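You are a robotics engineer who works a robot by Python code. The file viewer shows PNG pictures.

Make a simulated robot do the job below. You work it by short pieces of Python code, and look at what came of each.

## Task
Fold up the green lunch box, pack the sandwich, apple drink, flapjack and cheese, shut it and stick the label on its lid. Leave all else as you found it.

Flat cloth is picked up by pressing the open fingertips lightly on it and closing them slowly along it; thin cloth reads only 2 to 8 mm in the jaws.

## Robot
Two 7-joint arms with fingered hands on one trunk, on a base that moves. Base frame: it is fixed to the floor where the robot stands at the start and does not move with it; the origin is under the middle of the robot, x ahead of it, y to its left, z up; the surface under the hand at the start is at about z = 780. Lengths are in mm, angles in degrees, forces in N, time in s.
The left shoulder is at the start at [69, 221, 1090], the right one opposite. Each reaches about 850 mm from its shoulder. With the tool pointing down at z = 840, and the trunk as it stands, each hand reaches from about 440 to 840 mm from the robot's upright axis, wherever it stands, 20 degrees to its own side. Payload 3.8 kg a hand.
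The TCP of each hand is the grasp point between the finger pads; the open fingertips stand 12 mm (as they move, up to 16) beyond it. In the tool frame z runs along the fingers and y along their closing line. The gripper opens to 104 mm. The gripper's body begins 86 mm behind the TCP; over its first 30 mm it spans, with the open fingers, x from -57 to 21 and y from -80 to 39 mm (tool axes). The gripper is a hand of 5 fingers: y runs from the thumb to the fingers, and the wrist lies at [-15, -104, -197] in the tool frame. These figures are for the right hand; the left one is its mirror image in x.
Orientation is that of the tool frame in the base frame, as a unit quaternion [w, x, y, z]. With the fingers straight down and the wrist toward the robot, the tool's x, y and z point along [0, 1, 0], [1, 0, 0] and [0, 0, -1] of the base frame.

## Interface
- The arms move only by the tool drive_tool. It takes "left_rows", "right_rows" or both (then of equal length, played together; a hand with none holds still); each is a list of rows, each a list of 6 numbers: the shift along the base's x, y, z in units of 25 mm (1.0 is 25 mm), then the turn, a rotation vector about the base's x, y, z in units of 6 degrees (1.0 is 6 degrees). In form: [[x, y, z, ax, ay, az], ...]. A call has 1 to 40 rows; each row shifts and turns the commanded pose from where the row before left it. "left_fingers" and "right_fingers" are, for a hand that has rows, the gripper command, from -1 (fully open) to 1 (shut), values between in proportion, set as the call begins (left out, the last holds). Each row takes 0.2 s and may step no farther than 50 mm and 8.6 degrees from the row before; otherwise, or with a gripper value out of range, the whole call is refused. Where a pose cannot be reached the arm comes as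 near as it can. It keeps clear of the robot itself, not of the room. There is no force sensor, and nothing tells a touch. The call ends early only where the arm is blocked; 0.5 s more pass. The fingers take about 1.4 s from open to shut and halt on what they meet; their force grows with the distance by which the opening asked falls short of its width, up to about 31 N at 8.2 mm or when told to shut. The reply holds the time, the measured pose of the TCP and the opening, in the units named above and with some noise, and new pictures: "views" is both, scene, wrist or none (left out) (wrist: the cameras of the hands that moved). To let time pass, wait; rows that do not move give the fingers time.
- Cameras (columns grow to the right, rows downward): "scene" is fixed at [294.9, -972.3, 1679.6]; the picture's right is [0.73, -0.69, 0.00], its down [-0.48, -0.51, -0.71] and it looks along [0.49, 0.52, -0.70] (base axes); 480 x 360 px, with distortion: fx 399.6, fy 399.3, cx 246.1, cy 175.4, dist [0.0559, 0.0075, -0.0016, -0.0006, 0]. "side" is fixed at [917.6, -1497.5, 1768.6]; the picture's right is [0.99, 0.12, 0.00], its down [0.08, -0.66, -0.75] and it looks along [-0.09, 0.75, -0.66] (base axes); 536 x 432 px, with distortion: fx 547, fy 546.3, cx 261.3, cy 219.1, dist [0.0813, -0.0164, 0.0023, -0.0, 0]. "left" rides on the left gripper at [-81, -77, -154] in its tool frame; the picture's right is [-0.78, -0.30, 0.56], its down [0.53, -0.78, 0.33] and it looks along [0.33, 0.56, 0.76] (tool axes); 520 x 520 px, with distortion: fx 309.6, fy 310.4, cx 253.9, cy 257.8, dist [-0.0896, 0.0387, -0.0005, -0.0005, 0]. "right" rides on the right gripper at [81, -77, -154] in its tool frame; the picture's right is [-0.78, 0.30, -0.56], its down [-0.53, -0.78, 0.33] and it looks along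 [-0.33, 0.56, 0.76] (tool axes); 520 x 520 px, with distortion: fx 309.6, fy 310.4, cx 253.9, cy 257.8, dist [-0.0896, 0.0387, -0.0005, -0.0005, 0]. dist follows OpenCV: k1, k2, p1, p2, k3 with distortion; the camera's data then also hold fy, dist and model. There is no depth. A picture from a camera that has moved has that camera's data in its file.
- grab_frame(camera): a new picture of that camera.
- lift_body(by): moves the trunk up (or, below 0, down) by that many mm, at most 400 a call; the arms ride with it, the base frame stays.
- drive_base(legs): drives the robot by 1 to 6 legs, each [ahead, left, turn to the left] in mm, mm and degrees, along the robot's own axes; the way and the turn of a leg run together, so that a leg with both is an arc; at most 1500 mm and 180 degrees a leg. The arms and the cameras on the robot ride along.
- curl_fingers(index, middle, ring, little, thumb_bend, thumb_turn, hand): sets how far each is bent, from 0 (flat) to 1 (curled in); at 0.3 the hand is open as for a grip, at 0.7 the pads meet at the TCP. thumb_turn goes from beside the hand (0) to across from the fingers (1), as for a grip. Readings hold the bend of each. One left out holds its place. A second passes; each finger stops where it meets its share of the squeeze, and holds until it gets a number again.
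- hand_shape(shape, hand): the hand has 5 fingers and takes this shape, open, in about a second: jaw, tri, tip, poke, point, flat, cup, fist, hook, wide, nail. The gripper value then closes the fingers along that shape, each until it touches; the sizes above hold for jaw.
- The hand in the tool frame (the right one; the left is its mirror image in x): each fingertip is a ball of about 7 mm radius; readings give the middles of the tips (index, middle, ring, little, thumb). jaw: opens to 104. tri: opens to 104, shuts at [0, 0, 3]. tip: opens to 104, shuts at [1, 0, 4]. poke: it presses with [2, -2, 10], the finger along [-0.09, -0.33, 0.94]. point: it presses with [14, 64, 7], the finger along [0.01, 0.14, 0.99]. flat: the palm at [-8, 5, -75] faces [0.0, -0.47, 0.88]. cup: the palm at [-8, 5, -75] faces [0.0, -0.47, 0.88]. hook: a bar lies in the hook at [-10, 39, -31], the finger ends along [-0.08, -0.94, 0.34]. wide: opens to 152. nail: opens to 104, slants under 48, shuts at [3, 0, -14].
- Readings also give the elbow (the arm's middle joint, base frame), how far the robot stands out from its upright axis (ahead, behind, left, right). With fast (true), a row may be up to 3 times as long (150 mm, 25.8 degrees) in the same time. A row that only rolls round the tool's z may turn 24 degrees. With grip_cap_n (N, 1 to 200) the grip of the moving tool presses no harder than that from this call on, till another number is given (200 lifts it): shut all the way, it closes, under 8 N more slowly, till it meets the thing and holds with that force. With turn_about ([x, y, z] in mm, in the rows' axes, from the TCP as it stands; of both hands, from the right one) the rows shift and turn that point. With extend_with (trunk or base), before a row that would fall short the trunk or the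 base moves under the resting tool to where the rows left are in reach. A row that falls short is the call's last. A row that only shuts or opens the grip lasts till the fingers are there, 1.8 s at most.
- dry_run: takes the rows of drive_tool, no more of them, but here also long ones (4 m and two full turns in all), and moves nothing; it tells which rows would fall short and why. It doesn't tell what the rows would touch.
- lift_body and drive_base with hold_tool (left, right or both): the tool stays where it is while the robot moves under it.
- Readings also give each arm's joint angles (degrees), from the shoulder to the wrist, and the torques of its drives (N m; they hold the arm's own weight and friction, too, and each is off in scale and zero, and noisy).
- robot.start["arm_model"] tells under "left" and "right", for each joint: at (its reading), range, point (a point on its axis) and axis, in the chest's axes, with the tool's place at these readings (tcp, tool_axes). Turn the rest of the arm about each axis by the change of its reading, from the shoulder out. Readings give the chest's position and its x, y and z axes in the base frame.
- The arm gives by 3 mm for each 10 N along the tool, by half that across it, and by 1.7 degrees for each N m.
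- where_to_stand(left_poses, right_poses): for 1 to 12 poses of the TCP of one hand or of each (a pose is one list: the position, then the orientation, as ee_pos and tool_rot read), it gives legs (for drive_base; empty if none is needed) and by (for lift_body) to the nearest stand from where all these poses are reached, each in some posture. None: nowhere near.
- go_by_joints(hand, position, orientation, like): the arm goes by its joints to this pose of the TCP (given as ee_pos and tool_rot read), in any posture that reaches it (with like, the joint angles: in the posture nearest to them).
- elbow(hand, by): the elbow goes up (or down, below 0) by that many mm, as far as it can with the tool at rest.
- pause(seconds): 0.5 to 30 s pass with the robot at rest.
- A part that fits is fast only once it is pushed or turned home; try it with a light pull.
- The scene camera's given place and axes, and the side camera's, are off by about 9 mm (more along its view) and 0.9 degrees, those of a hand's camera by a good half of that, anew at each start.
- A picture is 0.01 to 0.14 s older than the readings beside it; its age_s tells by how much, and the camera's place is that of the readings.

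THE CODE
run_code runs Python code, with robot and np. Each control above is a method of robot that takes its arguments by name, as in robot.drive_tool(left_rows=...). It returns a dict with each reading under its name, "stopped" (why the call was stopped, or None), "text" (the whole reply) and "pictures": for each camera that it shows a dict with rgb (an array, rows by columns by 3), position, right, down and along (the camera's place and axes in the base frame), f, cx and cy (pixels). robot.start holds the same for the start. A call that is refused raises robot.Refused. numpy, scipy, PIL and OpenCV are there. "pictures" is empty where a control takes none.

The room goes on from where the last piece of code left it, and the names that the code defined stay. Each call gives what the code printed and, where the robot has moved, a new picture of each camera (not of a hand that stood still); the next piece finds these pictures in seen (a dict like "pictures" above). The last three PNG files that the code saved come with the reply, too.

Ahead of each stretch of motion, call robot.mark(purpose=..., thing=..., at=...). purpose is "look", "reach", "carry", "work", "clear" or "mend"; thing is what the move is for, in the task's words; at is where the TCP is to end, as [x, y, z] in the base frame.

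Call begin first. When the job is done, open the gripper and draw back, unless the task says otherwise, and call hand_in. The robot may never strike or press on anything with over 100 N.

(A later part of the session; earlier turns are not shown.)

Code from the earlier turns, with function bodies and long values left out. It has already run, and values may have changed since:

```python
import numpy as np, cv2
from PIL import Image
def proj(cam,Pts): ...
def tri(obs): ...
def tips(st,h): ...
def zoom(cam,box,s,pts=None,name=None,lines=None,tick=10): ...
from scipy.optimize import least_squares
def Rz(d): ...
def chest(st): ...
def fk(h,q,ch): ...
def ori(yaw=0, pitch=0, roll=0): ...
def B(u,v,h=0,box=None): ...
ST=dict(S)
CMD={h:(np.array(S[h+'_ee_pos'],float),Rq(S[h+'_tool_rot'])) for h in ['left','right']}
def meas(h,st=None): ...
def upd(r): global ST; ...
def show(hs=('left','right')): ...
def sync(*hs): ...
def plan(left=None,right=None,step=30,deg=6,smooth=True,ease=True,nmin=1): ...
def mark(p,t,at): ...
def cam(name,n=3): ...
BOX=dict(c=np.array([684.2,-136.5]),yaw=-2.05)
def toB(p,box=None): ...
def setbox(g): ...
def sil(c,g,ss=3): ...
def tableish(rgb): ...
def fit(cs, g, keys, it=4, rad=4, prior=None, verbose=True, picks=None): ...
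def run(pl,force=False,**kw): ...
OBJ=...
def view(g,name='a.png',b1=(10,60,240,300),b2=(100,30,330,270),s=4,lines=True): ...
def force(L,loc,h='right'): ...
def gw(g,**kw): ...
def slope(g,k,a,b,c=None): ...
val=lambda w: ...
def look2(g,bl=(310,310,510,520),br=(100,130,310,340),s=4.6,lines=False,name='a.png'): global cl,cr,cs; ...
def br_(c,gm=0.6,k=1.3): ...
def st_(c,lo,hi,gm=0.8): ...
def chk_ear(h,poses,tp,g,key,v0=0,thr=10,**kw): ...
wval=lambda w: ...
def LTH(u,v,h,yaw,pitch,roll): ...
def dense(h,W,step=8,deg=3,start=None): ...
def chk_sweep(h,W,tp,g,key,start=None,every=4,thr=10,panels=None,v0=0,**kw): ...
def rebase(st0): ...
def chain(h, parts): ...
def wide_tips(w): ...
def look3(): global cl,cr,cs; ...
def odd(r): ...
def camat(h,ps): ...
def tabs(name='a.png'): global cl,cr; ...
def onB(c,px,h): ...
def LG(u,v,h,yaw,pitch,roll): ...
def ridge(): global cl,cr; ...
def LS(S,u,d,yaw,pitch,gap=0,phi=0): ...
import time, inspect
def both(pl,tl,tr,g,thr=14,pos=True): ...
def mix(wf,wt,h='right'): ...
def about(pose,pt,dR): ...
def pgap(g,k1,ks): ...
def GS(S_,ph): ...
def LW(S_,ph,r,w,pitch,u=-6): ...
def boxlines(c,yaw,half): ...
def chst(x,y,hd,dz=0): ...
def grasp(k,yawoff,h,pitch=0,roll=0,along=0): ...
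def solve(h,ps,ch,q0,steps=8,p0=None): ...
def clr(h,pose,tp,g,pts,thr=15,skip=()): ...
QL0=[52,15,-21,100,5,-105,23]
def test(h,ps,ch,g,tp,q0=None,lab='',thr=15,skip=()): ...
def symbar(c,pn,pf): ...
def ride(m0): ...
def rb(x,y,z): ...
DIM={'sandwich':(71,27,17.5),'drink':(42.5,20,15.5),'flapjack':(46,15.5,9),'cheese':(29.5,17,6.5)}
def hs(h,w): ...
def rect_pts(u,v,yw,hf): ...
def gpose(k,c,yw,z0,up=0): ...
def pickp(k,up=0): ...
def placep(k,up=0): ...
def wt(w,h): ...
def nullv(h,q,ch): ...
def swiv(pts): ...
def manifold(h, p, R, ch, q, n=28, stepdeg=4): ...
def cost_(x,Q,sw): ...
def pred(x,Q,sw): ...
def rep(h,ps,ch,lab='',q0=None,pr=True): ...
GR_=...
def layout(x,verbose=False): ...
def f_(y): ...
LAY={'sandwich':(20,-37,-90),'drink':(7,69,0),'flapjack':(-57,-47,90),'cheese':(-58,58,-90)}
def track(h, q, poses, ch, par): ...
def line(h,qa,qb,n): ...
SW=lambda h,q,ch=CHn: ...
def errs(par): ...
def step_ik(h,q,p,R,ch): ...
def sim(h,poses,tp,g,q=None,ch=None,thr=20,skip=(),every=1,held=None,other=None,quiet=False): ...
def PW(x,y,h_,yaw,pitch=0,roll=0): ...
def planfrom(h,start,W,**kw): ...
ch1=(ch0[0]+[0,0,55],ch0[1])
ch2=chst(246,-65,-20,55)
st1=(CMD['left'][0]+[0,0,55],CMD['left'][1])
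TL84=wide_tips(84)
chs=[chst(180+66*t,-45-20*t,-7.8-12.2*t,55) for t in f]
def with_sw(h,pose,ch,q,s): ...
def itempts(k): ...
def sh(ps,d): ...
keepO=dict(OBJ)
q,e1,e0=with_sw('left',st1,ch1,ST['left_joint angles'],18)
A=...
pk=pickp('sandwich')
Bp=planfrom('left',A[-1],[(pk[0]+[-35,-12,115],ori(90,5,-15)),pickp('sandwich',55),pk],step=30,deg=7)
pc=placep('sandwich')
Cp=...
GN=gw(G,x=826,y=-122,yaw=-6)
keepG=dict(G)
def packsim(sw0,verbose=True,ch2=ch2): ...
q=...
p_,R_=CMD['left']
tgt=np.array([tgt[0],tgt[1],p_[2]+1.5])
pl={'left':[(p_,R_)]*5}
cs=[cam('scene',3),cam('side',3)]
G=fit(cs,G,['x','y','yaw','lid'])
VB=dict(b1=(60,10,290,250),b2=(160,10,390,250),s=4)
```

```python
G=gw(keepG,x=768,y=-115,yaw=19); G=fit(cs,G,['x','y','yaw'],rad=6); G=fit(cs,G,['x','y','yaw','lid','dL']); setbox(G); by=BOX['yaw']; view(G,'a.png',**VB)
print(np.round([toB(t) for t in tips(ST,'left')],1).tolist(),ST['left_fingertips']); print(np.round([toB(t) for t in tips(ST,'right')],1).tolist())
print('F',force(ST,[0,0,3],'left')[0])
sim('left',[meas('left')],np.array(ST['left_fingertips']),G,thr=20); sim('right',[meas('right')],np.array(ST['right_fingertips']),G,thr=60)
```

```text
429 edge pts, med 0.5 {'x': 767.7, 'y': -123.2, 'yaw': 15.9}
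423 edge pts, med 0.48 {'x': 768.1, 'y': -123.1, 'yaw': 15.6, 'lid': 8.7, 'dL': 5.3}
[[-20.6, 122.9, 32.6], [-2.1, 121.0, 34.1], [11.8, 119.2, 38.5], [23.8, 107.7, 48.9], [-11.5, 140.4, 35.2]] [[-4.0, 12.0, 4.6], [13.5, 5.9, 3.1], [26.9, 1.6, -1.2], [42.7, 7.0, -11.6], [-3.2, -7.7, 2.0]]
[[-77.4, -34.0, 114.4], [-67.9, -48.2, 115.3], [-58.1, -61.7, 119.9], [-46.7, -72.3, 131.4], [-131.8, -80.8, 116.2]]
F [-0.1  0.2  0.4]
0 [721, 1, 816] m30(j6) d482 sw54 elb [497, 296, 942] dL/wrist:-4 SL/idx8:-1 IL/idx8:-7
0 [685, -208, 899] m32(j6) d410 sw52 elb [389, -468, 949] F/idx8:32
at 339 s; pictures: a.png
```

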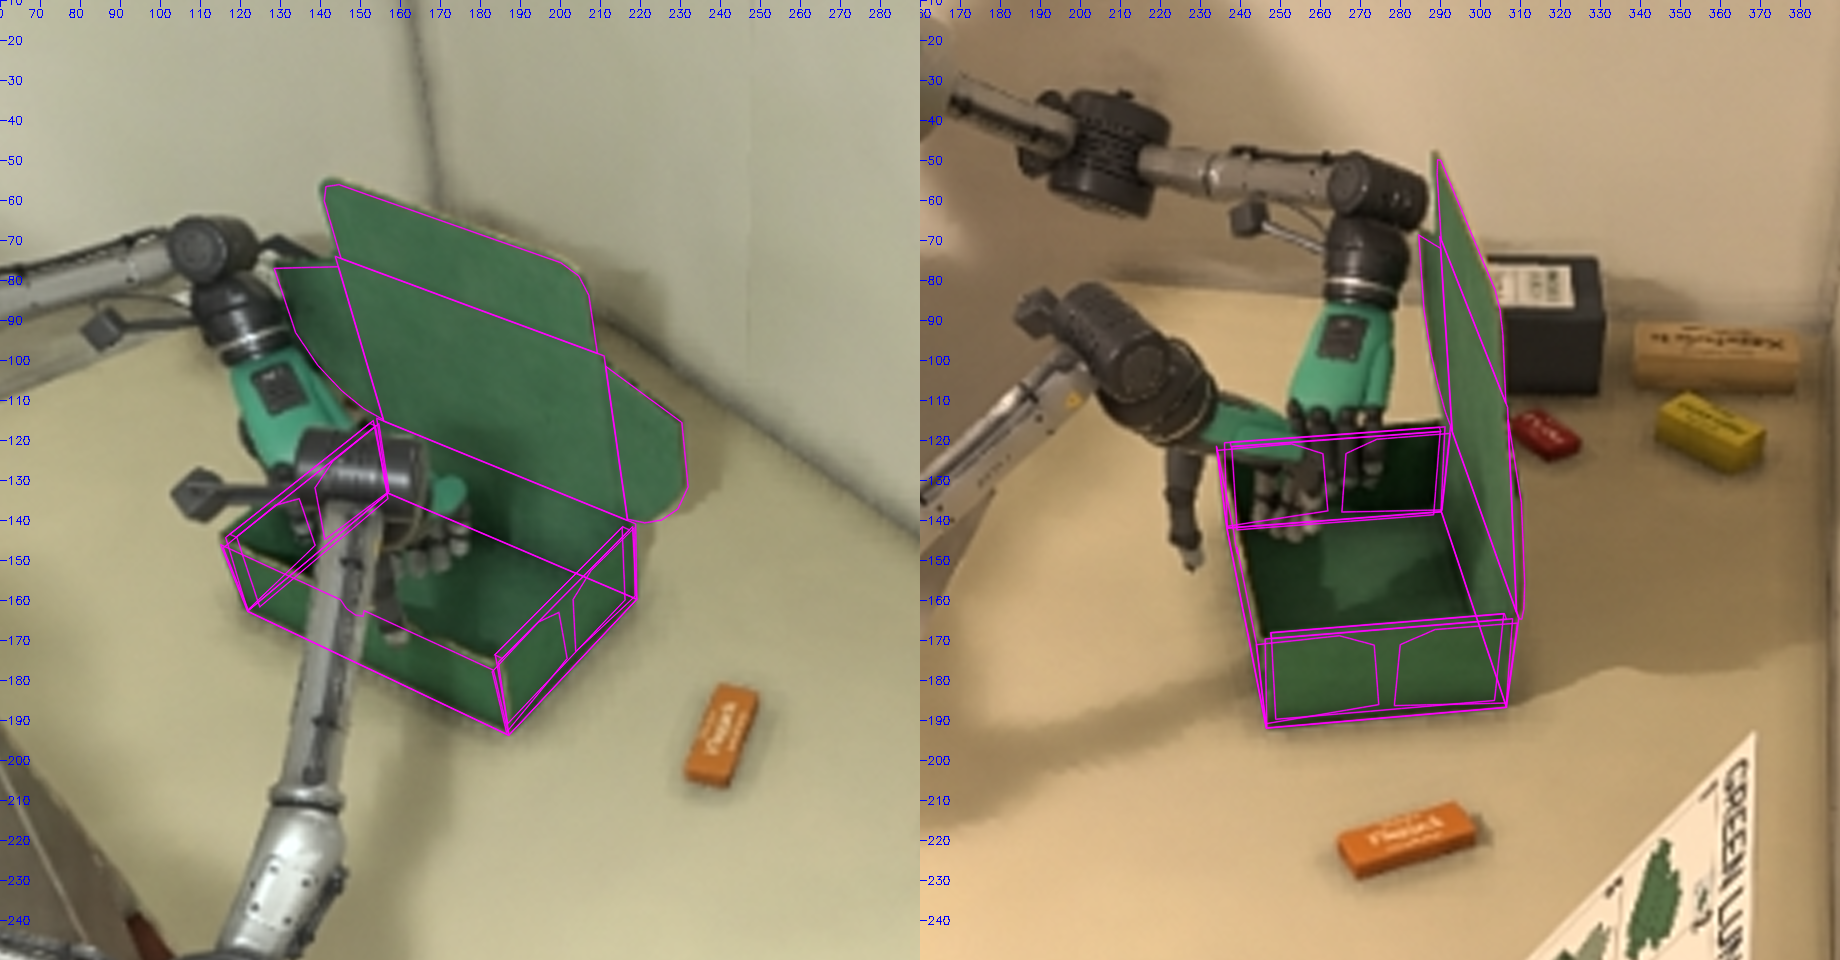

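```python
p_,R_=CMD['left']
mark('mend','green lunch box',p_+[114,6,0])
pl=plan(left=[(p_+[80,5,-1],R_)],step=14); pl['left']=[(p_+[0,0,-0.5],R_)]+pl['left']
r=run(pl,left_fingers=1,grip_cap_n=3.5)
show(['left'])
cs=[cam('scene',3),cam('side',3)]
def refit(g,yaws=(0,),rad=6):
    best=None
    for dy in yaws:
        g_=fit(cs,dy if isinstance(dy,dict) else gw(g,yaw=g['yaw']+dy),['x','y','yaw'],rad=rad,it=3,verbose=True)
        sc_=0
        for c in cs:
            a=c['rgb'].astype(float); gr=(a[...,1]-a[...,0]>12); sl=sil(c,g_,2)>0.5; tb=tableish(c['rgb']); sc_+=(sl&gr).sum()-2*(sl&tb).sum()
        if best is None or sc_>best[0]: best=(sc_,g_)
    return fit(cs,best[1],['x','y','yaw','lid'])
def frompinch(yw,u=-11.5,v=130):
    c=meas('left')[0]-Rz(yw)@[u,v,0]; return gw(G,x=float(c[0]),y=float(c[1]),yaw=yw,dL=0)
G=refit(G,[frompinch(y_) for y_ in (-6,3,12)]); setbox(G); by=BOX['yaw']; view(G,'a.png',**VB)
```

```text
left tcp [799.7   4.6 815.9] err [-1.3 -1.7  0.9] rot err [ 0.1  0.1 -0.1] w 3.6 wide bend [0.69, 0.69, 0.7, 0.71, 0.69, 1.0] 
   q [70.5, 26.6, -44.1, 63.3, 85.4, -87.6, -67.9] tq [16.79, 1.97, 5.27, 3.92, 0.49, 0.3, 0.05] elb [537.8, 240.4, 968.6]
406 edge pts, med 0.27 {'x': 798.5, 'y': -124.5, 'yaw': -4.9}
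406 edge pts, med 0.34 {'x': 798.6, 'y': -124.5, 'yaw': -5.0}
288 edge pts, med 0.75 {'x': 804.6, 'y': -126.8, 'yaw': -1.9}
411 edge pts, med 0.27 {'x': 798.6, 'y': -124.5, 'yaw': -4.9, 'lid': 8.7}
at 341 s; pictures: scene, left, side, a.png
```

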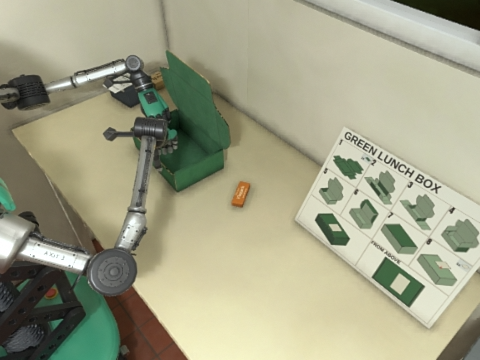

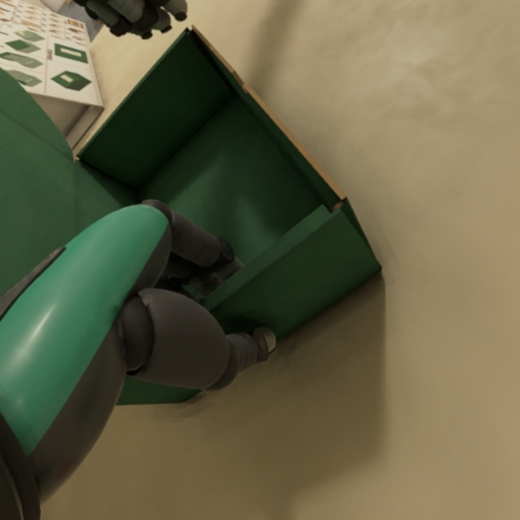

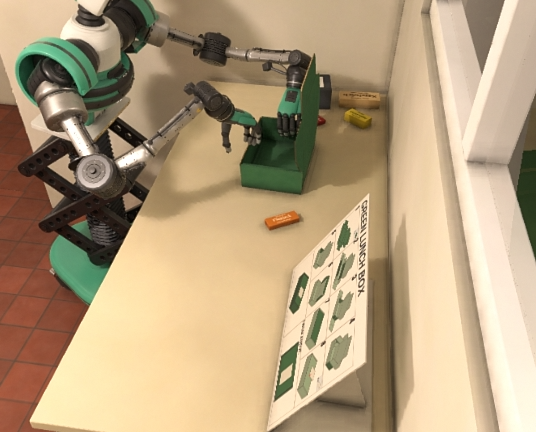

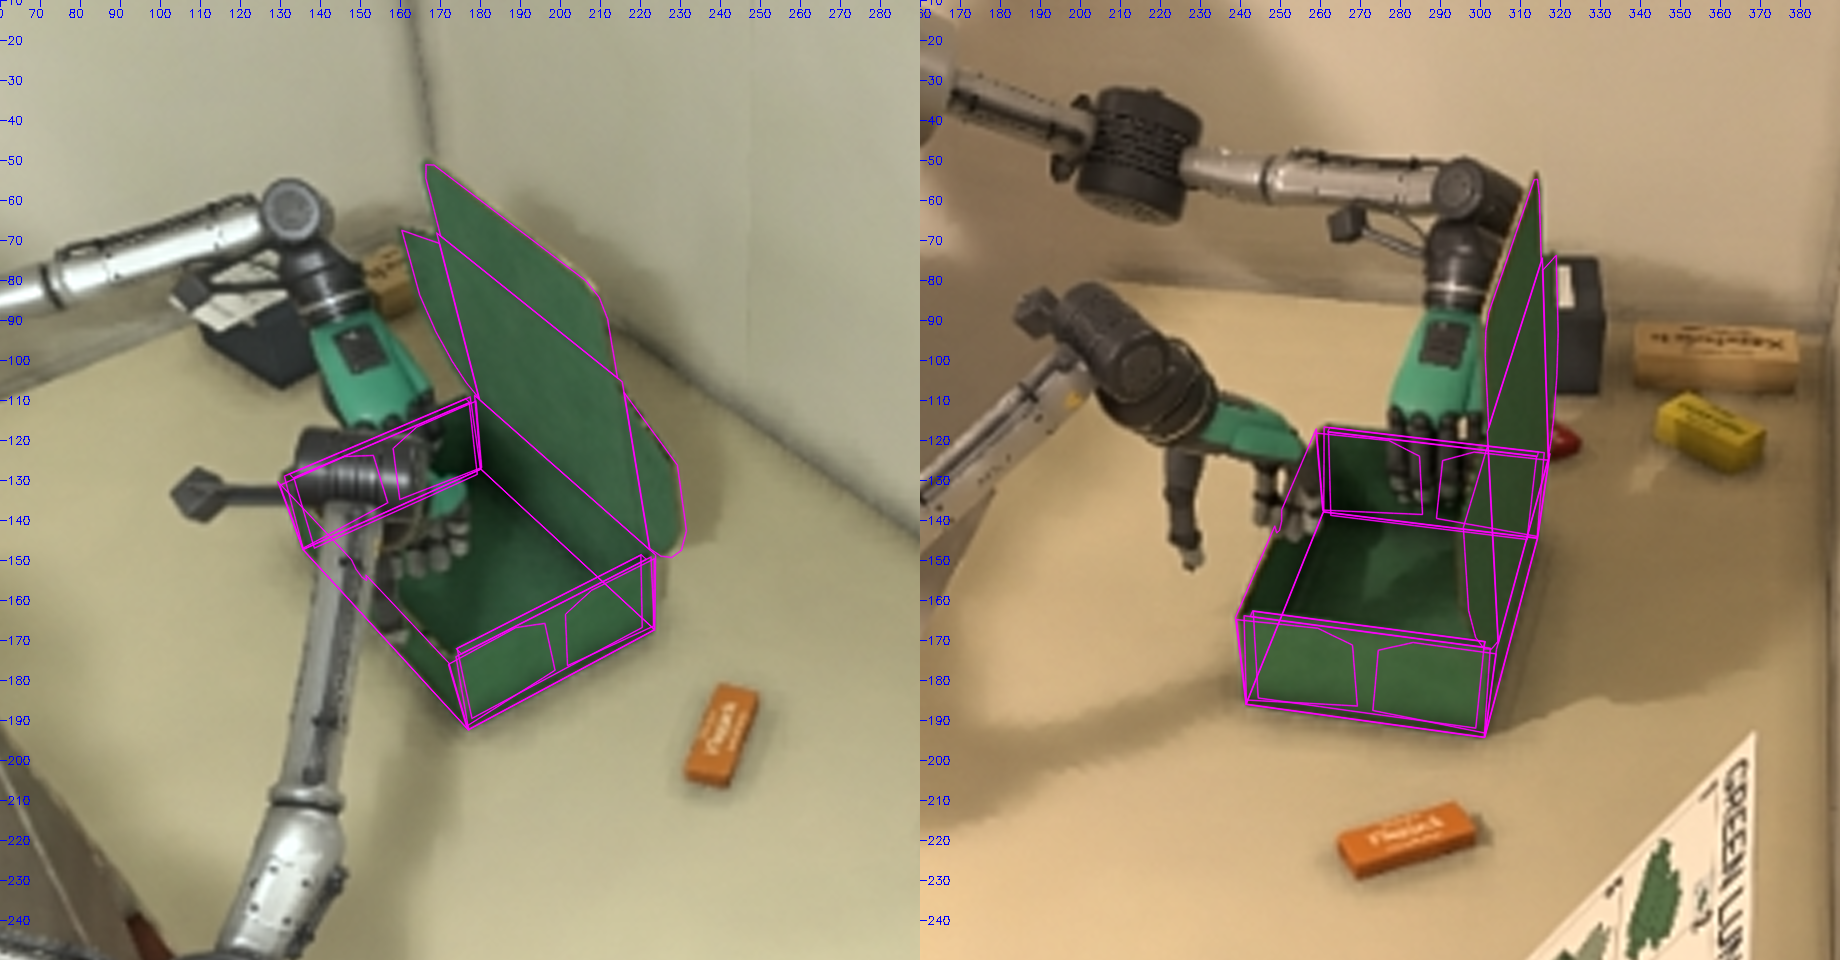

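```python
GN=dict(G); ch2=chst(244,-65,-20,55)
def packsim(sw0,ch2=ch2,every=50):
    OBJ.update(keepO); kw=dict(ch=ch2,every=every,thr=14)
    st=(B(-11,131,92),ori(-100,0,0)); ox=GN['x']-826
    q,_,_,_=solve('left',st,ch2,ST['left_joint angles']); q,e1,e0=with_sw('left',st,ch2,q,sw0)
    pk=pickp('sandwich'); pc=placep('sandwich')
    print('to sandwich'); P=planfrom('left',st,[PW(815+ox,30,125,-85),PW(840+ox,120,135,-25,3),PW(905+ox,200,145,45,5,-8),(pk[0]+[-25,-12,105],ori(88,5,-15)),pickp('sandwich',55),pk],step=35,deg=8)
    q=sim('left',P,TL84,GN,q=q,skip=('sandwich','table'),**kw)
    print('carry'); P=planfrom('left',pk,[pickp('sandwich',60),(pk[0]+[-25,-25,110],ori(82,5,-15)),PW(900+ox,185,128,30,5,-15),PW(838+ox,70,120,-8,5,-15),(pc[0]+[-24,35,93],pc[1]),sh(pc,[-8,0,45]),pc],step=35,deg=7)
    q=sim('left',P,wide_tips(54),GN,q=q,skip=('sandwich','table','base'),held=itempts('sandwich'),**dict(kw,every=2))
    u,v,yw=LAY['sandwich']; OBJ['sandwich']=(tuple(B(u,v,2.7+DIM['sandwich'][2])),yw+BOX['yaw'],DIM['sandwich'])
    pk=pickp('drink'); print('to drink'); P=planfrom('left',pc,[sh(pc,[-8,0,45]),(pc[0]+[-24,30,90],pc[1]),PW(830+ox,70,120,-20,5,0),PW(910+ox,170,120,-35,5),pickp('drink',65),pk],step=35,deg=7)
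    q=sim('left',P,[wide_tips(66)]*5+[wide_tips(112)]*40,GN,q=q,skip=('drink','table','base'),**dict(kw,every=3))
    pc=placep('drink'); print('carry'); P=planfrom('left',pk,[pickp('drink',50),PW(915+ox,165,112,-35,5),PW(832+ox,75,115,-20,5),sh(pc,[-10,0,88]),sh(pc,[-4,0,45]),pc],step=35,deg=7)
    q=sim('left',P,wide_tips(85),GN,q=q,skip=('drink','table','base'),held=itempts('drink'),**dict(kw,every=3))
    u,v,yw=LAY['drink']; OBJ['drink']=(tuple(B(u,v,2.7+DIM['drink'][2])),yw+BOX['yaw'],DIM['drink'])
    pk=pickp('cheese'); print('to cheese'); P=planfrom('left',pc,[sh(pc,[-4,0,45]),sh(pc,[-10,5,88]),PW(840+ox,75,112,-30),pickp('cheese',60),pk],step=35,deg=7)
    q=sim('left',P,wide_tips(86),GN,q=q,skip=('cheese','table','base'),**dict(kw,every=3))
    pc=placep('cheese'); print('carry'); P=planfrom('left',pk,[pickp('cheese',45),PW(835+ox,80,108,-68),placep('cheese',88),pc],step=35,deg=7)
    q=sim('left',P,wide_tips(60),GN,q=q,skip=('cheese','table','base'),held=itempts('cheese'),**dict(kw,every=3))
    OBJ.update(keepO)
packsim(28,ch2)
print('right'); q=sim('right',[pickp('flapjack',u_) for u_ in (110,70,35,0)],wt(120,'right'),GN,q=solve('right',pickp('flapjack',110),ch2,ST['right_joint angles'])[0],ch=ch2,thr=40,skip=('table','flapjack'))
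```

```text
to sandwich
0 [795, 13, 882] m10(j6) d440 sw29 elb [550, 223, 926] 
27 [1019, 272, 800] m32(j6) d607 sw5 elb [640, 136, 1000] disp/palm:11
carry
0 [1019, 272, 819] m29(j6) d602 sw5 elb [639, 137, 999]  
2 [1013, 265, 886] m21(j6) d571 sw6 elb [630, 142, 986]  
4 [982, 239, 910] m18(j6) d510 sw8 elb [596, 151, 944]  
6 [948, 223, 910] m19(j6) d455 sw10 elb [557, 167, 913]  
8 [914, 210, 909] m21(j6) d407 sw12 elb [520, 183, 893]  
10 [882, 192, 908] m23(j6) d370 sw14 elb [487, 195, 882]  
12 [854, 165, 906] m19(j4) d345 sw15 elb [463, 203, 876]  
14 [829, 123, 902] m16(j4) d327 sw17 elb [447, 206, 873]  
16 [811, 73, 899] m15(j4) d322 sw18 elb [446, 206, 873]  
18 [801, 7, 898] m13(j4) d313 sw15 elb [453, 183, 868]  
20 [794, -70, 897] m15(j4) d324 sw12 elb [468, 146, 866]  
22 [796, -128, 887] m21(j4) d352 sw10 elb [478, 114, 868]  
24 [814, -148, 821] m29(j2) d397 sw9 elb [466, 115, 864] K/mid5:13 
25 [817, -148, 803] m29(j2) d406 sw10 elb [462, 118, 863] K/mid5:10 
to drink
0 [814, -148, 820] m29(j2) d397 sw9 elb [466, 115, 864] K/mid5:10 lid/mid4:13 sandwich/idx8:3
3 [793, -107, 894] m18(j4) d339 sw11 elb [477, 127, 868] 
6 [796, -5, 899] m13(j4) d313 sw20 elb [469, 194, 875] 
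9 [810, 97, 899] m16(j4) d327 sw27 elb [455, 247, 892] 
12 [882, 170, 899] m29(j6) d431 sw29 elb [505, 271, 926] 
15 [999, 156, 882] m38(j6) d544 sw25 elb [595, 233, 976] 
18 [1030, 151, 819] m48(j4) d587 sw22 elb [616, 208, 987] 
19 [1030, 151, 798] m45(j4) d592 sw22 elb [616, 204, 985] 
carry
0 [1030, 151, 819] m48(j4) d587 sw22 elb [616, 208, 987]  
3 [979, 157, 877] m38(j6) d526 sw27 elb [577, 243, 962]  
6 [868, 159, 892] m31(j6) d410 sw31 elb [488, 275, 920]  
9 [804, 72, 894] m13(j4) d316 sw29 elb [455, 248, 892]  
11 [802, -12, 893] m14(j4) d321 sw24 elb [488, 202, 884]  item-SL:13
12 [801, -49, 891] m17(j4) d334 sw22 elb [501, 175, 882]  
14 [806, -62, 853] m22(j4) d355 sw21 elb [489, 169, 876] IL/lit8:14 
15 [810, -62, 818] m25(j4) d370 sw22 elb [476, 176, 873] IL/lit5:8 item-sandwich:13
16 [811, -62, 801] m27(j4) d378 sw22 elb [471, 178, 872] SL/lit3:13 IL/lit3:6 item-sandwich:13
to cheese
0 [810, -62, 817] m25(j4) d370 sw22 elb [476, 176, 873] IL/lit5:8 drink/idx8:-1
1 [806, -62, 850] m22(j4) d356 sw21 elb [488, 170, 876] IL/lit8:13
3 [801, -45, 890] m17(j4) d335 sw23 elb [502, 178, 883] 
6 [811, 67, 891] m19(j4) d345 sw30 elb [481, 251, 902] 
9 [884, 139, 866] m29(j6) d454 sw32 elb [521, 268, 933] 
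12 [892, 143, 795] m37(j6) d485 sw33 elb [512, 259, 922] 
carry
0 [892, 143, 815] m35(j6) d479 sw33 elb [516, 262, 926]  
3 [843, 111, 879] m23(j6) d434 sw34 elb [515, 274, 933]  
6 [775, 20, 887] m19(j6) d387 sw34 elb [514, 257, 921]  item-SL:10 item-IL:10
7 [758, -20, 887] m18(j6) d383 sw33 elb [524, 241, 918] SL/th8:13 item-SL:10 item-IL:10
9 [743, -61, 886] m16(j6) d394 sw32 elb [543, 218, 919]  
11 [743, -61, 821] m23(j6) d409 sw34 elb [517, 224, 906] F/idx4:14 SL/th5:14 IL/th5:7 sandwich/lit8:13 item-F:13 item-drink:6
12 [743, -61, 798] m26(j6) d417 sw34 elb [509, 224, 902] F/idx1:11 SL/th4:14 IL/th4:7 sandwich/lit7:4 item-F:12 item-drink:6
right
0 [834, -389, 905] m48(j6) d546 sw60 elb [430, -493, 1051] dR/idx4:27
1 [834, -389, 865] m50(j2) d551 sw60 elb [427, -488, 1036] dR/idx2:29
2 [834, -389, 830] m49(j2) d557 sw60 elb [425, -482, 1024] 
3 [834, -389, 795] m48(j2) d566 sw60 elb [426, -474, 1012]
at 341 s; pictures: none, as the robot has not moved
```

```python
p_,R_=CMD['left']
mark('clear','green lunch box, left side wall',p_+[0,0,55])
r=run({'left':[(p_,R_)]*4},left_fingers=wval(84),grip_cap_n=200)
m0={h:meas(h) for h in ('left','right')}
r=upd(robot.lift_body(by=55)); print(r['text'].split('\n')[0],r['stopped']); ride(m0); show(); print(chest(ST)[0],np.round(chest(ST)[1],3).tolist())
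cs=[cam('scene',6),cam('side',6)]; G=fit(cs,G,['x','y','yaw','lid']); setbox(G); by=BOX['yaw']
print(np.round([toB(t) for t in tips(ST,'left')],1).tolist())
ch=chest(ST); hd=float(np.degrees(np.arctan2(ch[1][1,0],ch[1][0,0]))); axis=ch[0]-Rz(hd)@[31,0,0]; print(axis,hd)
LN=[[rb(135,116,z),rb(135,-116,z),rb(-135,-116,z)] for z in (455,731)]+[[[444+0.0367*(y+138),y,z] for y in (-500,300)] for z in (779,749)]
a=zoom(st_(cs[1],0,220,0.7),(0,60,200,270),4.4,tick=20,lines=LN); b=zoom(st_(cs[0],0,220,0.7),(0,150,200,360),4.4,tick=20,lines=LN); Image.fromarray(np.hstack([a,b])).save('a.png')
```

```text
clock: 345.0 None
left tcp [800.7   5.6 869.9] err [-1.8 -0.8 -0.3] rot err [0.1 0.1 0.1] w 87.4 wide bend [0.37, 0.38, 0.38, 0.39, 0.36, 0.99] 
   q [64.7, 16.1, -28.2, 53.3, 69.4, -94.2, -74.3] tq [19.37, 0.75, 3.65, 5.46, 0.74, 0.09, 0.04] elb [519.9, 200.4, 1021.1]
right tcp [ 685.3 -206.8  953.7] err [ 1.6  1.9 -0.5] rot err [ 0.1 -0.1 -0.4] w 55.6 jaw bend [0.49, 0.48, 0.49, 0.48, 0.49, 1.0] 
   q [55.6, 34.9, -35.9, 103.5, 68.1, -83.5, -13.3] tq [15.27, 1.76, 7.27, 3.26, 0.27, 0.73, -0.02] elb [379.8, -450.5, 1004.6]
[ 191.4  -46.4 1157.4] [[0.982, 0.136, 0.134], [-0.135, 0.991, -0.018], [-0.135, 0.0, 0.991]]
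423 edge pts, med 0.25 {'x': 798.7, 'y': -124.6, 'yaw': -5.0, 'lid': 8.8}
[[-19.0, 82.0, 86.5], [-3.3, 80.2, 86.5], [14.8, 79.1, 90.8], [28.3, 76.6, 105.0], [-4.1, 180.5, 87.4]]
[ 160.7  -42.2 1157.4] -7.817927743139074
at 345 s; pictures: scene, right, left, side, a.png
```

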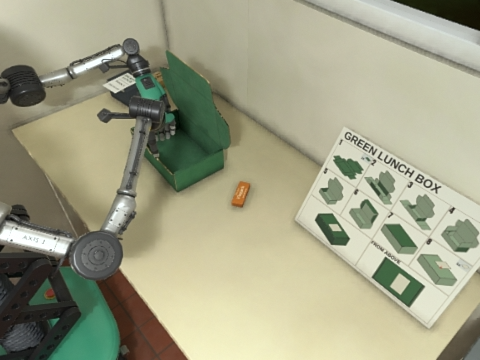

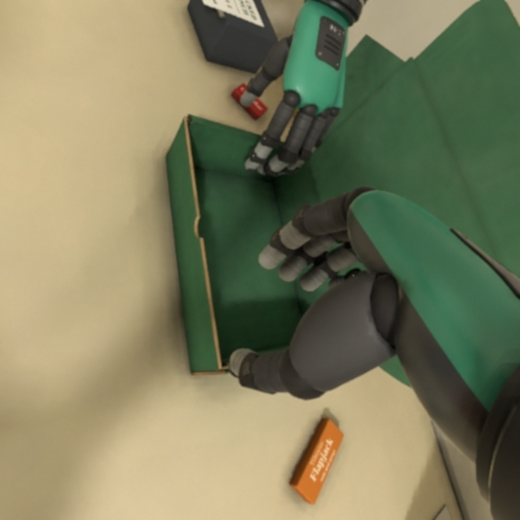

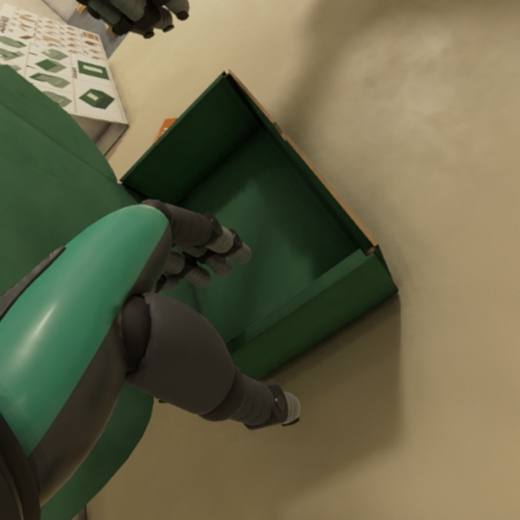

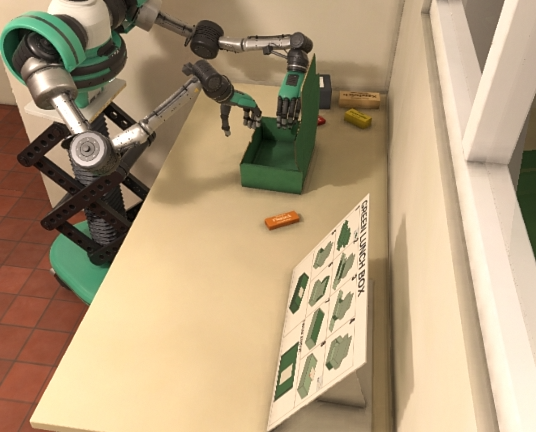

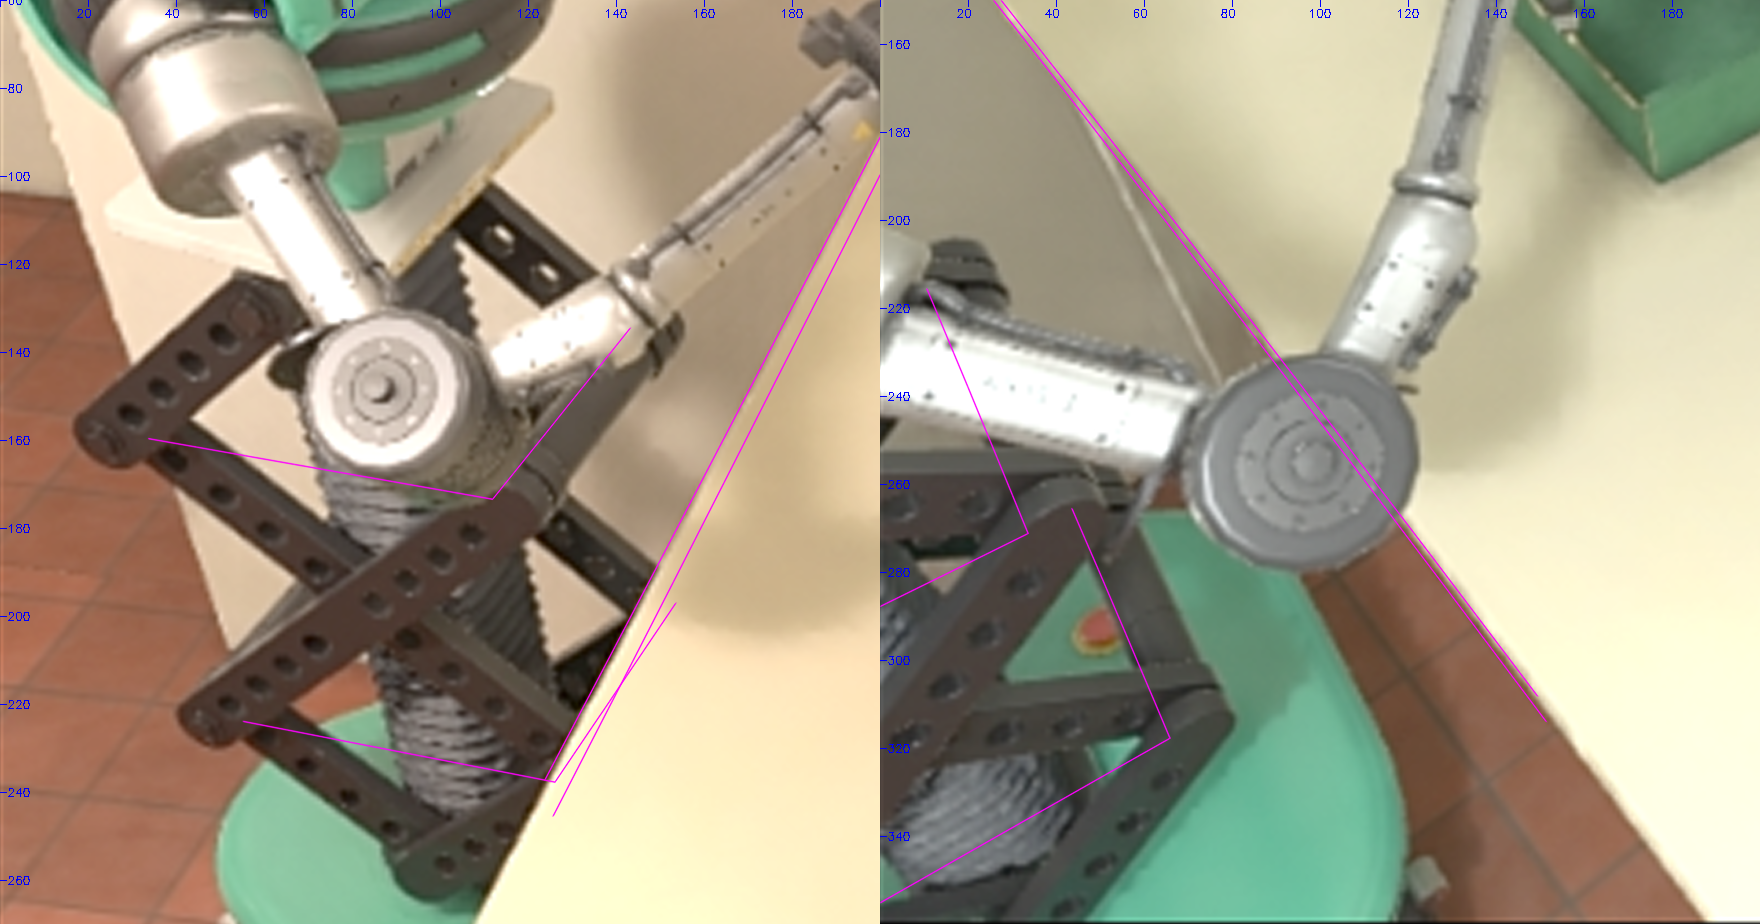

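```python
axis=np.array([180.,-45,0]); print(ST['robot x, y, heading'])
a=zoom(st_(cs[1],0,160,0.7),(100,120,165,190),13,tick=5); b=zoom(st_(cs[0],0,160,0.7),(0,195,70,285),10,tick=5); Image.fromarray(np.hstack([a[:900],b[:900]])).save('a.png')
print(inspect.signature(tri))
def tri2(obs):
    f=lambda p:np.concatenate([proj(c,np.array([p]))[0]-px for c,px in obs]); s=least_squares(f,[500,0,780]); return s.x,np.round(s.fun,1)
for o in ([(cs[0],(42,267)),(cs[1],(117,176))],[(cs[0],(19,212)),(cs[1],(149,137))]):
    p,e=tri2(o); print(np.round(p),np.round(Rz(-hd)@(p-axis)),e)
CREL=(Rz(-hd)@(chest(ST)[0]-axis),Rz(-hd)@chest(ST)[1]); print(np.round(CREL[0]))
def chs_(x,y,h_): return (np.array([x,y,0.])+Rz(h_)@CREL[0],Rz(h_)@CREL[1])
for st in ((230,-55,-30),(226,-50,-33),(240,-80,-6)):
    ch=chs_(*st); print('stand',st,'shoulders',np.round(fk('left',QL0,ch)[2][1]),np.round(fk('right',QL0,ch)[2][1]))
    for k in GR_: rep(GR_[k]['h'],pickp(k),ch,k+' pick')
```

```text
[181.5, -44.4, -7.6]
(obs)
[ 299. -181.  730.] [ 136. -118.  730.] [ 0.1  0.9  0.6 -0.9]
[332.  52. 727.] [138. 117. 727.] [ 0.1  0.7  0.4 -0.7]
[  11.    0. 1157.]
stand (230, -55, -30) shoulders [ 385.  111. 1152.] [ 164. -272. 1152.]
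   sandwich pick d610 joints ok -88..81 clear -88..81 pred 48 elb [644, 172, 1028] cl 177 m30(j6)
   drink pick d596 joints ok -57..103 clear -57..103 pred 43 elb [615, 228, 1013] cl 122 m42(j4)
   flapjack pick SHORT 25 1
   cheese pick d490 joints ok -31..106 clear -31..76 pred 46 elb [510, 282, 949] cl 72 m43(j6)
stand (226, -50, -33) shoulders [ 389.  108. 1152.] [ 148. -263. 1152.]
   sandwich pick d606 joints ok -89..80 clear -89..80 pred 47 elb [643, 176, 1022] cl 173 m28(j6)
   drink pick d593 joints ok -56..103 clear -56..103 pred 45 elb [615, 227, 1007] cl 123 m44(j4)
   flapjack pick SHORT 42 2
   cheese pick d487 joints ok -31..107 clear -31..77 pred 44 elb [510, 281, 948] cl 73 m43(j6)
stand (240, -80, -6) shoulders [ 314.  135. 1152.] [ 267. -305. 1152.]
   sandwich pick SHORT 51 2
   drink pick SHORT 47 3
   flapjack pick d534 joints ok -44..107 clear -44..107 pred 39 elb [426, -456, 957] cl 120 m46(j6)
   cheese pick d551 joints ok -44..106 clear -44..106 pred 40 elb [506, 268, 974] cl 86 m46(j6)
at 345 s; pictures: a.png
```

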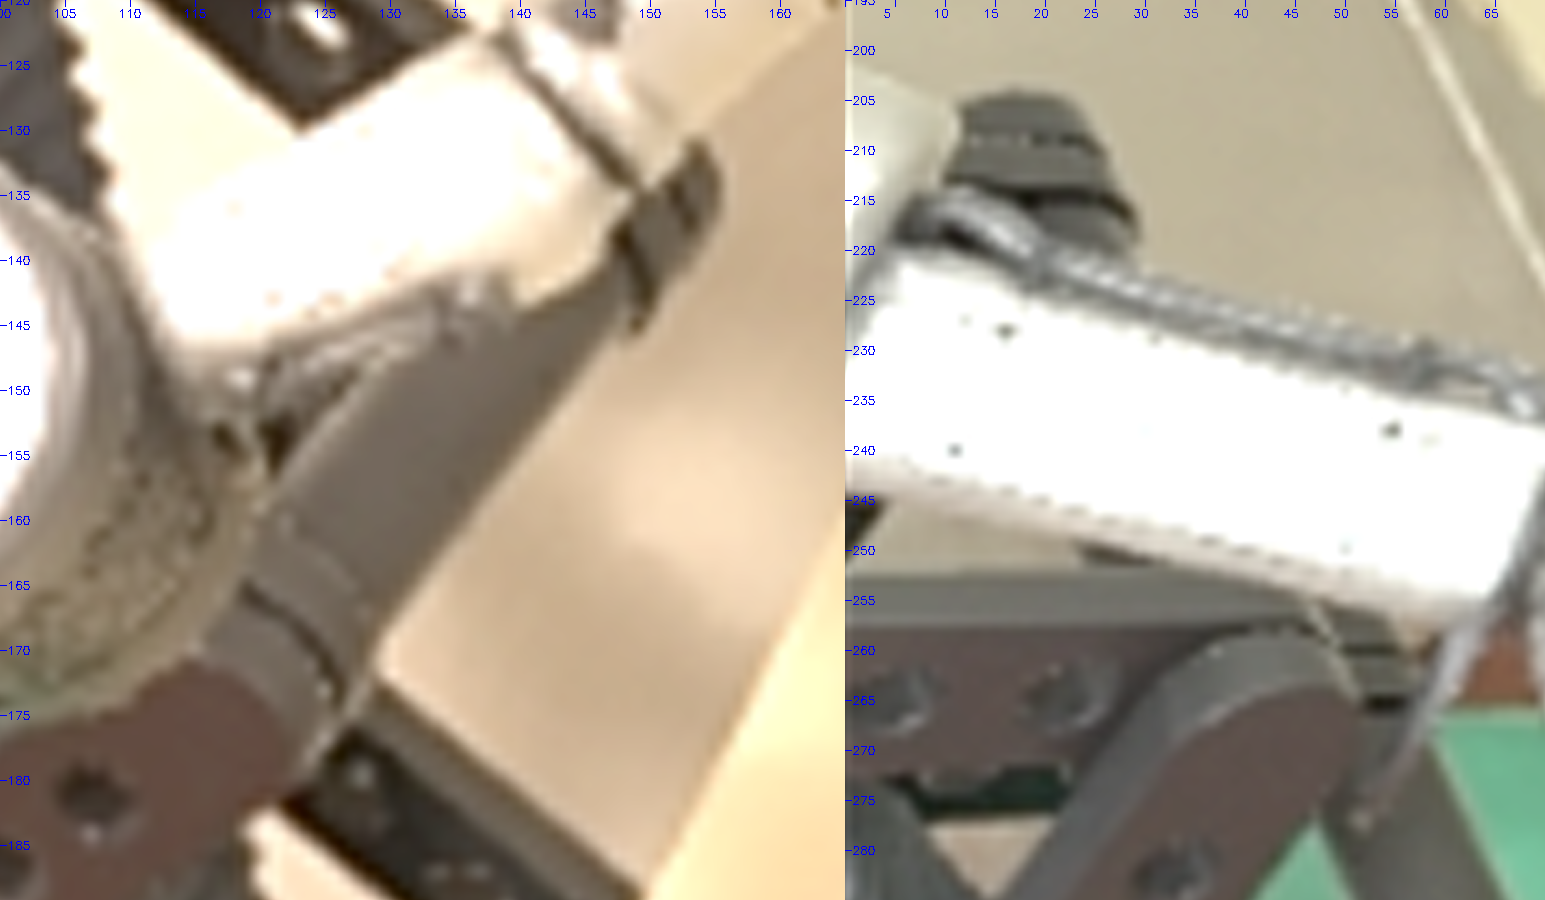

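```python
f=np.linspace(0,1,7)[1:]; chs=[chs_(180+52*t,-45-10*t,-7.8-23.2*t) for t in f]
q=sim('left',[meas('left')]*6,TL84,G,ch=chs,every=5)
mark('reach','sandwich',meas('left')[0])
m0={h:meas(h) for h in ('left','right')}
r=upd(robot.drive_base(legs=[[51,8,-23.2]],hold_tool='left'))
print(r['text'].split('\n')[0],ST['robot x, y, heading'],r['stopped']); ride(m0); show()
print('shoulder',np.round(fk('left',ST['left_joint angles'],chest(ST))[2][1]),'swivel',SW('left',ST['left_joint angles'],chest(ST)))
cs=[cam('scene',6),cam('side',6)]; G=fit(cs,G,['x','y','yaw','lid']); setbox(G); by=BOX['yaw']
```

```text
0 [801, 6, 870] m19(j6) d559 sw34 elb [528, 213, 1000] 
5 [801, 6, 870] m23(j6) d451 sw48 elb [560, 266, 973] 
clock: 349.1 [229.3, -55.2, -30.5] None
left tcp [799.5  12.3 870.5] err [-1.8 -0.8 -0.3] rot err [0.1 0.1 0.1] w 87.4 wide bend [0.37, 0.38, 0.38, 0.39, 0.36, 0.99] 
   q [19.6, 48.1, 4.9, 97.9, 82.7, -93.0, -58.6] tq [10.74, 9.15, 5.45, 4.05, 0.66, 0.33, -0.03] elb [553.9, 270.0, 968.0]
right tcp [ 633.3 -395.7  955.4] err [ 2.2  1.2 -0.5] rot err [-0.  -0.2 -0.4] w 55.6 jaw bend [0.49, 0.48, 0.49, 0.48, 0.49, 1.0] 
   q [55.6, 35.0, -35.8, 103.6, 68.1, -83.6, -13.2] tq [14.58, 1.02, 7.05, 3.24, 0.18, 0.84, 0.02] elb [257.4, -505.1, 1002.2]
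shoulder [ 385.  112. 1152.] swivel 46.130419498876904
430 edge pts, med 0.51 {'x': 798.6, 'y': -123.7, 'yaw': -5.1, 'lid': 8.8}
at 349 s; pictures: scene, right, left, side
```

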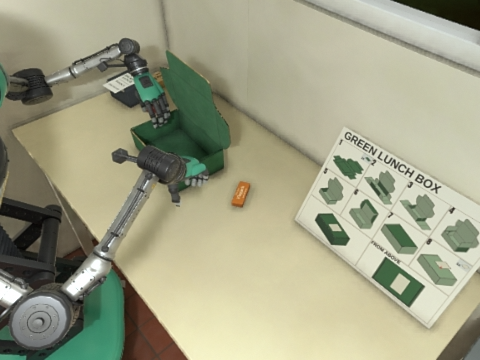

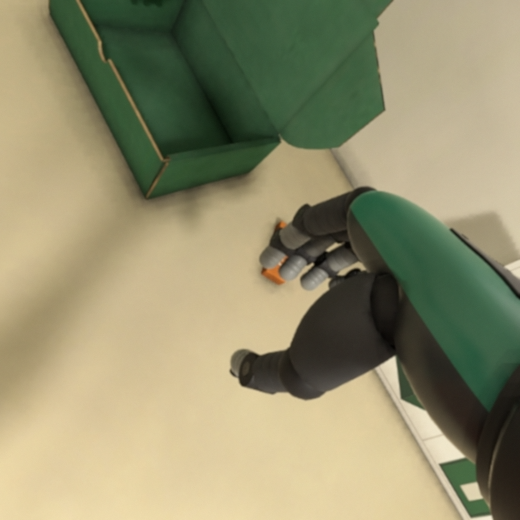

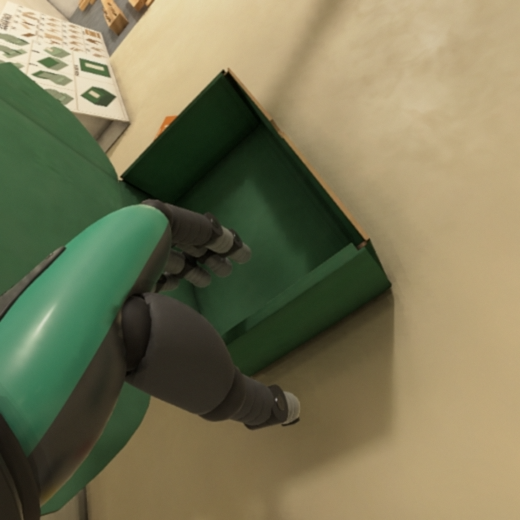

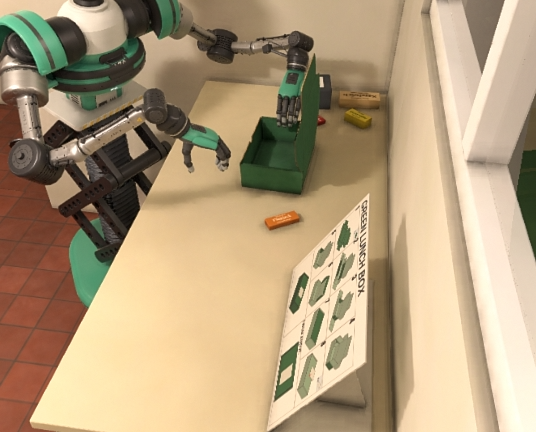

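```python
sync('left'); chA=chest(ST)
def packsim(sw0=None,every=50,upto=9):
    OBJ.update(keepO); kw=dict(ch=chA,every=every,thr=22); st=CMD['left']; q=np.array(ST['left_joint angles'],float)
    if sw0: q,e1,e0=with_sw('left',st,chA,q,sw0); print('elbow moves',np.round(e1-e0))
    pk=pickp('sandwich'); pc=placep('sandwich')
    print('to sandwich'); P=planfrom('left',st,[PW(795,35,120,-85),PW(820,125,132,-30,3),PW(890,205,142,40,5,-8),(pk[0]+[-22,-10,105],ori(90,5,-15)),pickp('sandwich',55),pk],step=35,deg=8)
    q=sim('left',P,TL84,G,q=q,skip=('sandwich','table','SL','IL'),**dict(kw,every=4))
    print('carry'); P=planfrom('left',pk,[pickp('sandwich',60),(pk[0]+[-25,-25,110],ori(82,5,-15)),PW(875,185,128,30,5,-15),PW(812,70,120,-6,5,-15),(pc[0]+[-24,35,93],pc[1]),sh(pc,[-8,0,45]),pc],step=35,deg=7)
    q=sim('left',P,wide_tips(54),G,q=q,skip=('sandwich','table','base','IR','SR','SL','IL','K','lid'),held=itempts('sandwich'),**dict(kw,every=4))
    u,v,yw=LAY['sandwich']; OBJ['sandwich']=(tuple(B(u,v,2.7+DIM['sandwich'][2])),yw+BOX['yaw'],DIM['sandwich'])
    pk=pickp('drink'); print('to drink'); P=planfrom('left',pc,[sh(pc,[-8,0,45]),(pc[0]+[-24,30,90],pc[1]),PW(803,70,120,-12,5,0),PW(885,165,120,-25,5),pickp('drink',65),pk],step=35,deg=7)
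    q=sim('left',P,[wide_tips(66)]*5+[wide_tips(112)]*40,G,q=q,skip=('drink','table','base','sandwich','K','lid'),**dict(kw,every=3))
    pc=placep('drink'); print('carry'); P=planfrom('left',pk,[pickp('drink',50),PW(890,160,112,-25,5),PW(806,75,115,-12,5),sh(pc,[-10,0,88]),sh(pc,[-4,0,45]),pc],step=35,deg=7)
    q=sim('left',P,wide_tips(85),G,q=q,skip=('drink','table','base','sandwich','SL','IL','K','lid'),held=itempts('drink'),**dict(kw,every=3))
    OBJ.update(keepO)
packsim()
```

```text
to sandwich
0 [798, 19, 881] m22(j6) d443 sw46 elb [550, 273, 971] 
4 [801, 72, 906] m28(j6) d388 sw44 elb [496, 301, 957] 
8 [819, 123, 911] m22(j4) d358 sw40 elb [462, 299, 940] 
12 [844, 162, 917] m20(j4) d349 sw36 elb [461, 284, 927] 
16 [879, 196, 921] m20(j6) d378 sw33 elb [497, 262, 927] 
20 [937, 233, 918] m13(j6) d456 sw29 elb [557, 227, 944] 
24 [1009, 267, 890] m18(j6) d573 sw20 elb [629, 168, 1000] 
26 [1019, 272, 818] m28(j6) d605 sw19 elb [639, 150, 1011] drink/th7:20 disp/lit3:20
27 [1019, 272, 800] m31(j6) d610 sw19 elb [641, 147, 1013] drink/th6:14 disp/palm:11
carry
0 [1019, 272, 819] m28(j6) d605 sw19 elb [639, 150, 1011] disp/lit3:20 
4 [983, 239, 910] m16(j6) d514 sw25 elb [594, 195, 964]  
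8 [918, 211, 909] m22(j6) d414 sw30 elb [516, 244, 925]  
12 [858, 166, 906] m21(j4) d351 sw32 elb [454, 266, 912]  
13 [844, 146, 904] m18(j4) d340 sw33 elb [444, 269, 911]  item-dL:17
16 [812, 71, 899] m15(j4) d324 sw35 elb [442, 272, 913]  
20 [794, -71, 897] m15(j4) d324 sw30 elb [496, 214, 901]  
24 [814, -147, 821] m31(j4) d396 sw27 elb [503, 168, 890]  
25 [817, -147, 803] m34(j4) d406 sw27 elb [499, 169, 888]  
to drink
0 [814, -147, 820] m31(j4) d397 sw27 elb [503, 168, 890] 
3 [793, -107, 894] m18(j4) d338 sw29 elb [512, 189, 899] 
6 [796, -6, 898] m12(j4) d312 sw38 elb [488, 258, 920] dL/mid6:21
7 [799, 30, 899] m12(j4) d309 sw41 elb [475, 277, 927] dL/mid6:22
8 [802, 63, 899] m12(j4) d309 sw43 elb [463, 292, 934] dL/mid6:22
9 [810, 94, 899] m14(j4) d320 sw44 elb [452, 301, 938] 
12 [884, 165, 899] m37(j4) d418 sw46 elb [486, 315, 966] 
15 [999, 155, 882] m49(j6) d542 sw46 elb [585, 271, 1009] 
17 [1030, 151, 854] m50(j4) d583 sw40 elb [615, 235, 1018] wallB/lit8:21
18 [1030, 151, 819] m45(j4) d591 sw39 elb [614, 227, 1010] wallB/lit8:21
19 [1030, 151, 798] m42(j4) d596 sw39 elb [615, 221, 1007] wallB/lit8:21
carry
0 [1030, 151, 818] m45(j4) d591 sw39 elb [614, 227, 1010]  
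3 [980, 155, 877] m51(j6) d522 sw50 elb [566, 289, 1005]  
6 [870, 154, 892] m32(j4) d399 sw52 elb [473, 330, 976]  
9 [806, 70, 894] m13(j4) d313 sw51 elb [466, 318, 959]  
12 [801, -49, 891] m17(j4) d334 sw46 elb [543, 246, 945]  
15 [810, -62, 818] m25(j4) d370 sw45 elb [527, 240, 930]  
16 [811, -62, 801] m27(j4) d378 sw45 elb [523, 240, 927]
at 349 s; pictures: none, as the robot has not moved
```

```python
pk=pickp('sandwich')
pl=plan(left=[PW(795,35,120,-85),PW(820,125,132,-30,3),PW(890,205,142,40,5,-8),(pk[0]+[-18,-8,100],ori(92,5,-15))],step=35,deg=8)
mark('reach','sandwich',pk[0])
r=run(pl)
show(['left'])
cs=[cam('scene',3),cam('side',3)]; cl=cam('left',8)
LN=sum([boxlines(*OBJ[k]) for k in ('sandwich','drink','cheese','disp','label')],[])
Image.fromarray(np.hstack([zoom(cl,(0,0,520,520),1.85,tick=50),zoom(cl,(0,0,520,520),1.85,tick=50,lines=LN,pts=tips(ST,'left'))])).save('a.png')
```

```text
left tcp [998.7 265.  901.5] err [-2.4  1.4  1.2] rot err [0.  0.1 0.4] w 87.4 wide bend [0.37, 0.38, 0.38, 0.39, 0.36, 0.99] 
   q [48.8, 35.3, 7.8, 62.1, -23.2, -99.8, 93.4] tq [13.49, 8.22, 1.82, 5.9, -0.86, 0.27, -0.04] elb [625.3, 170.4, 994.1]
at 355 s; pictures: scene, left, side, a.png
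```

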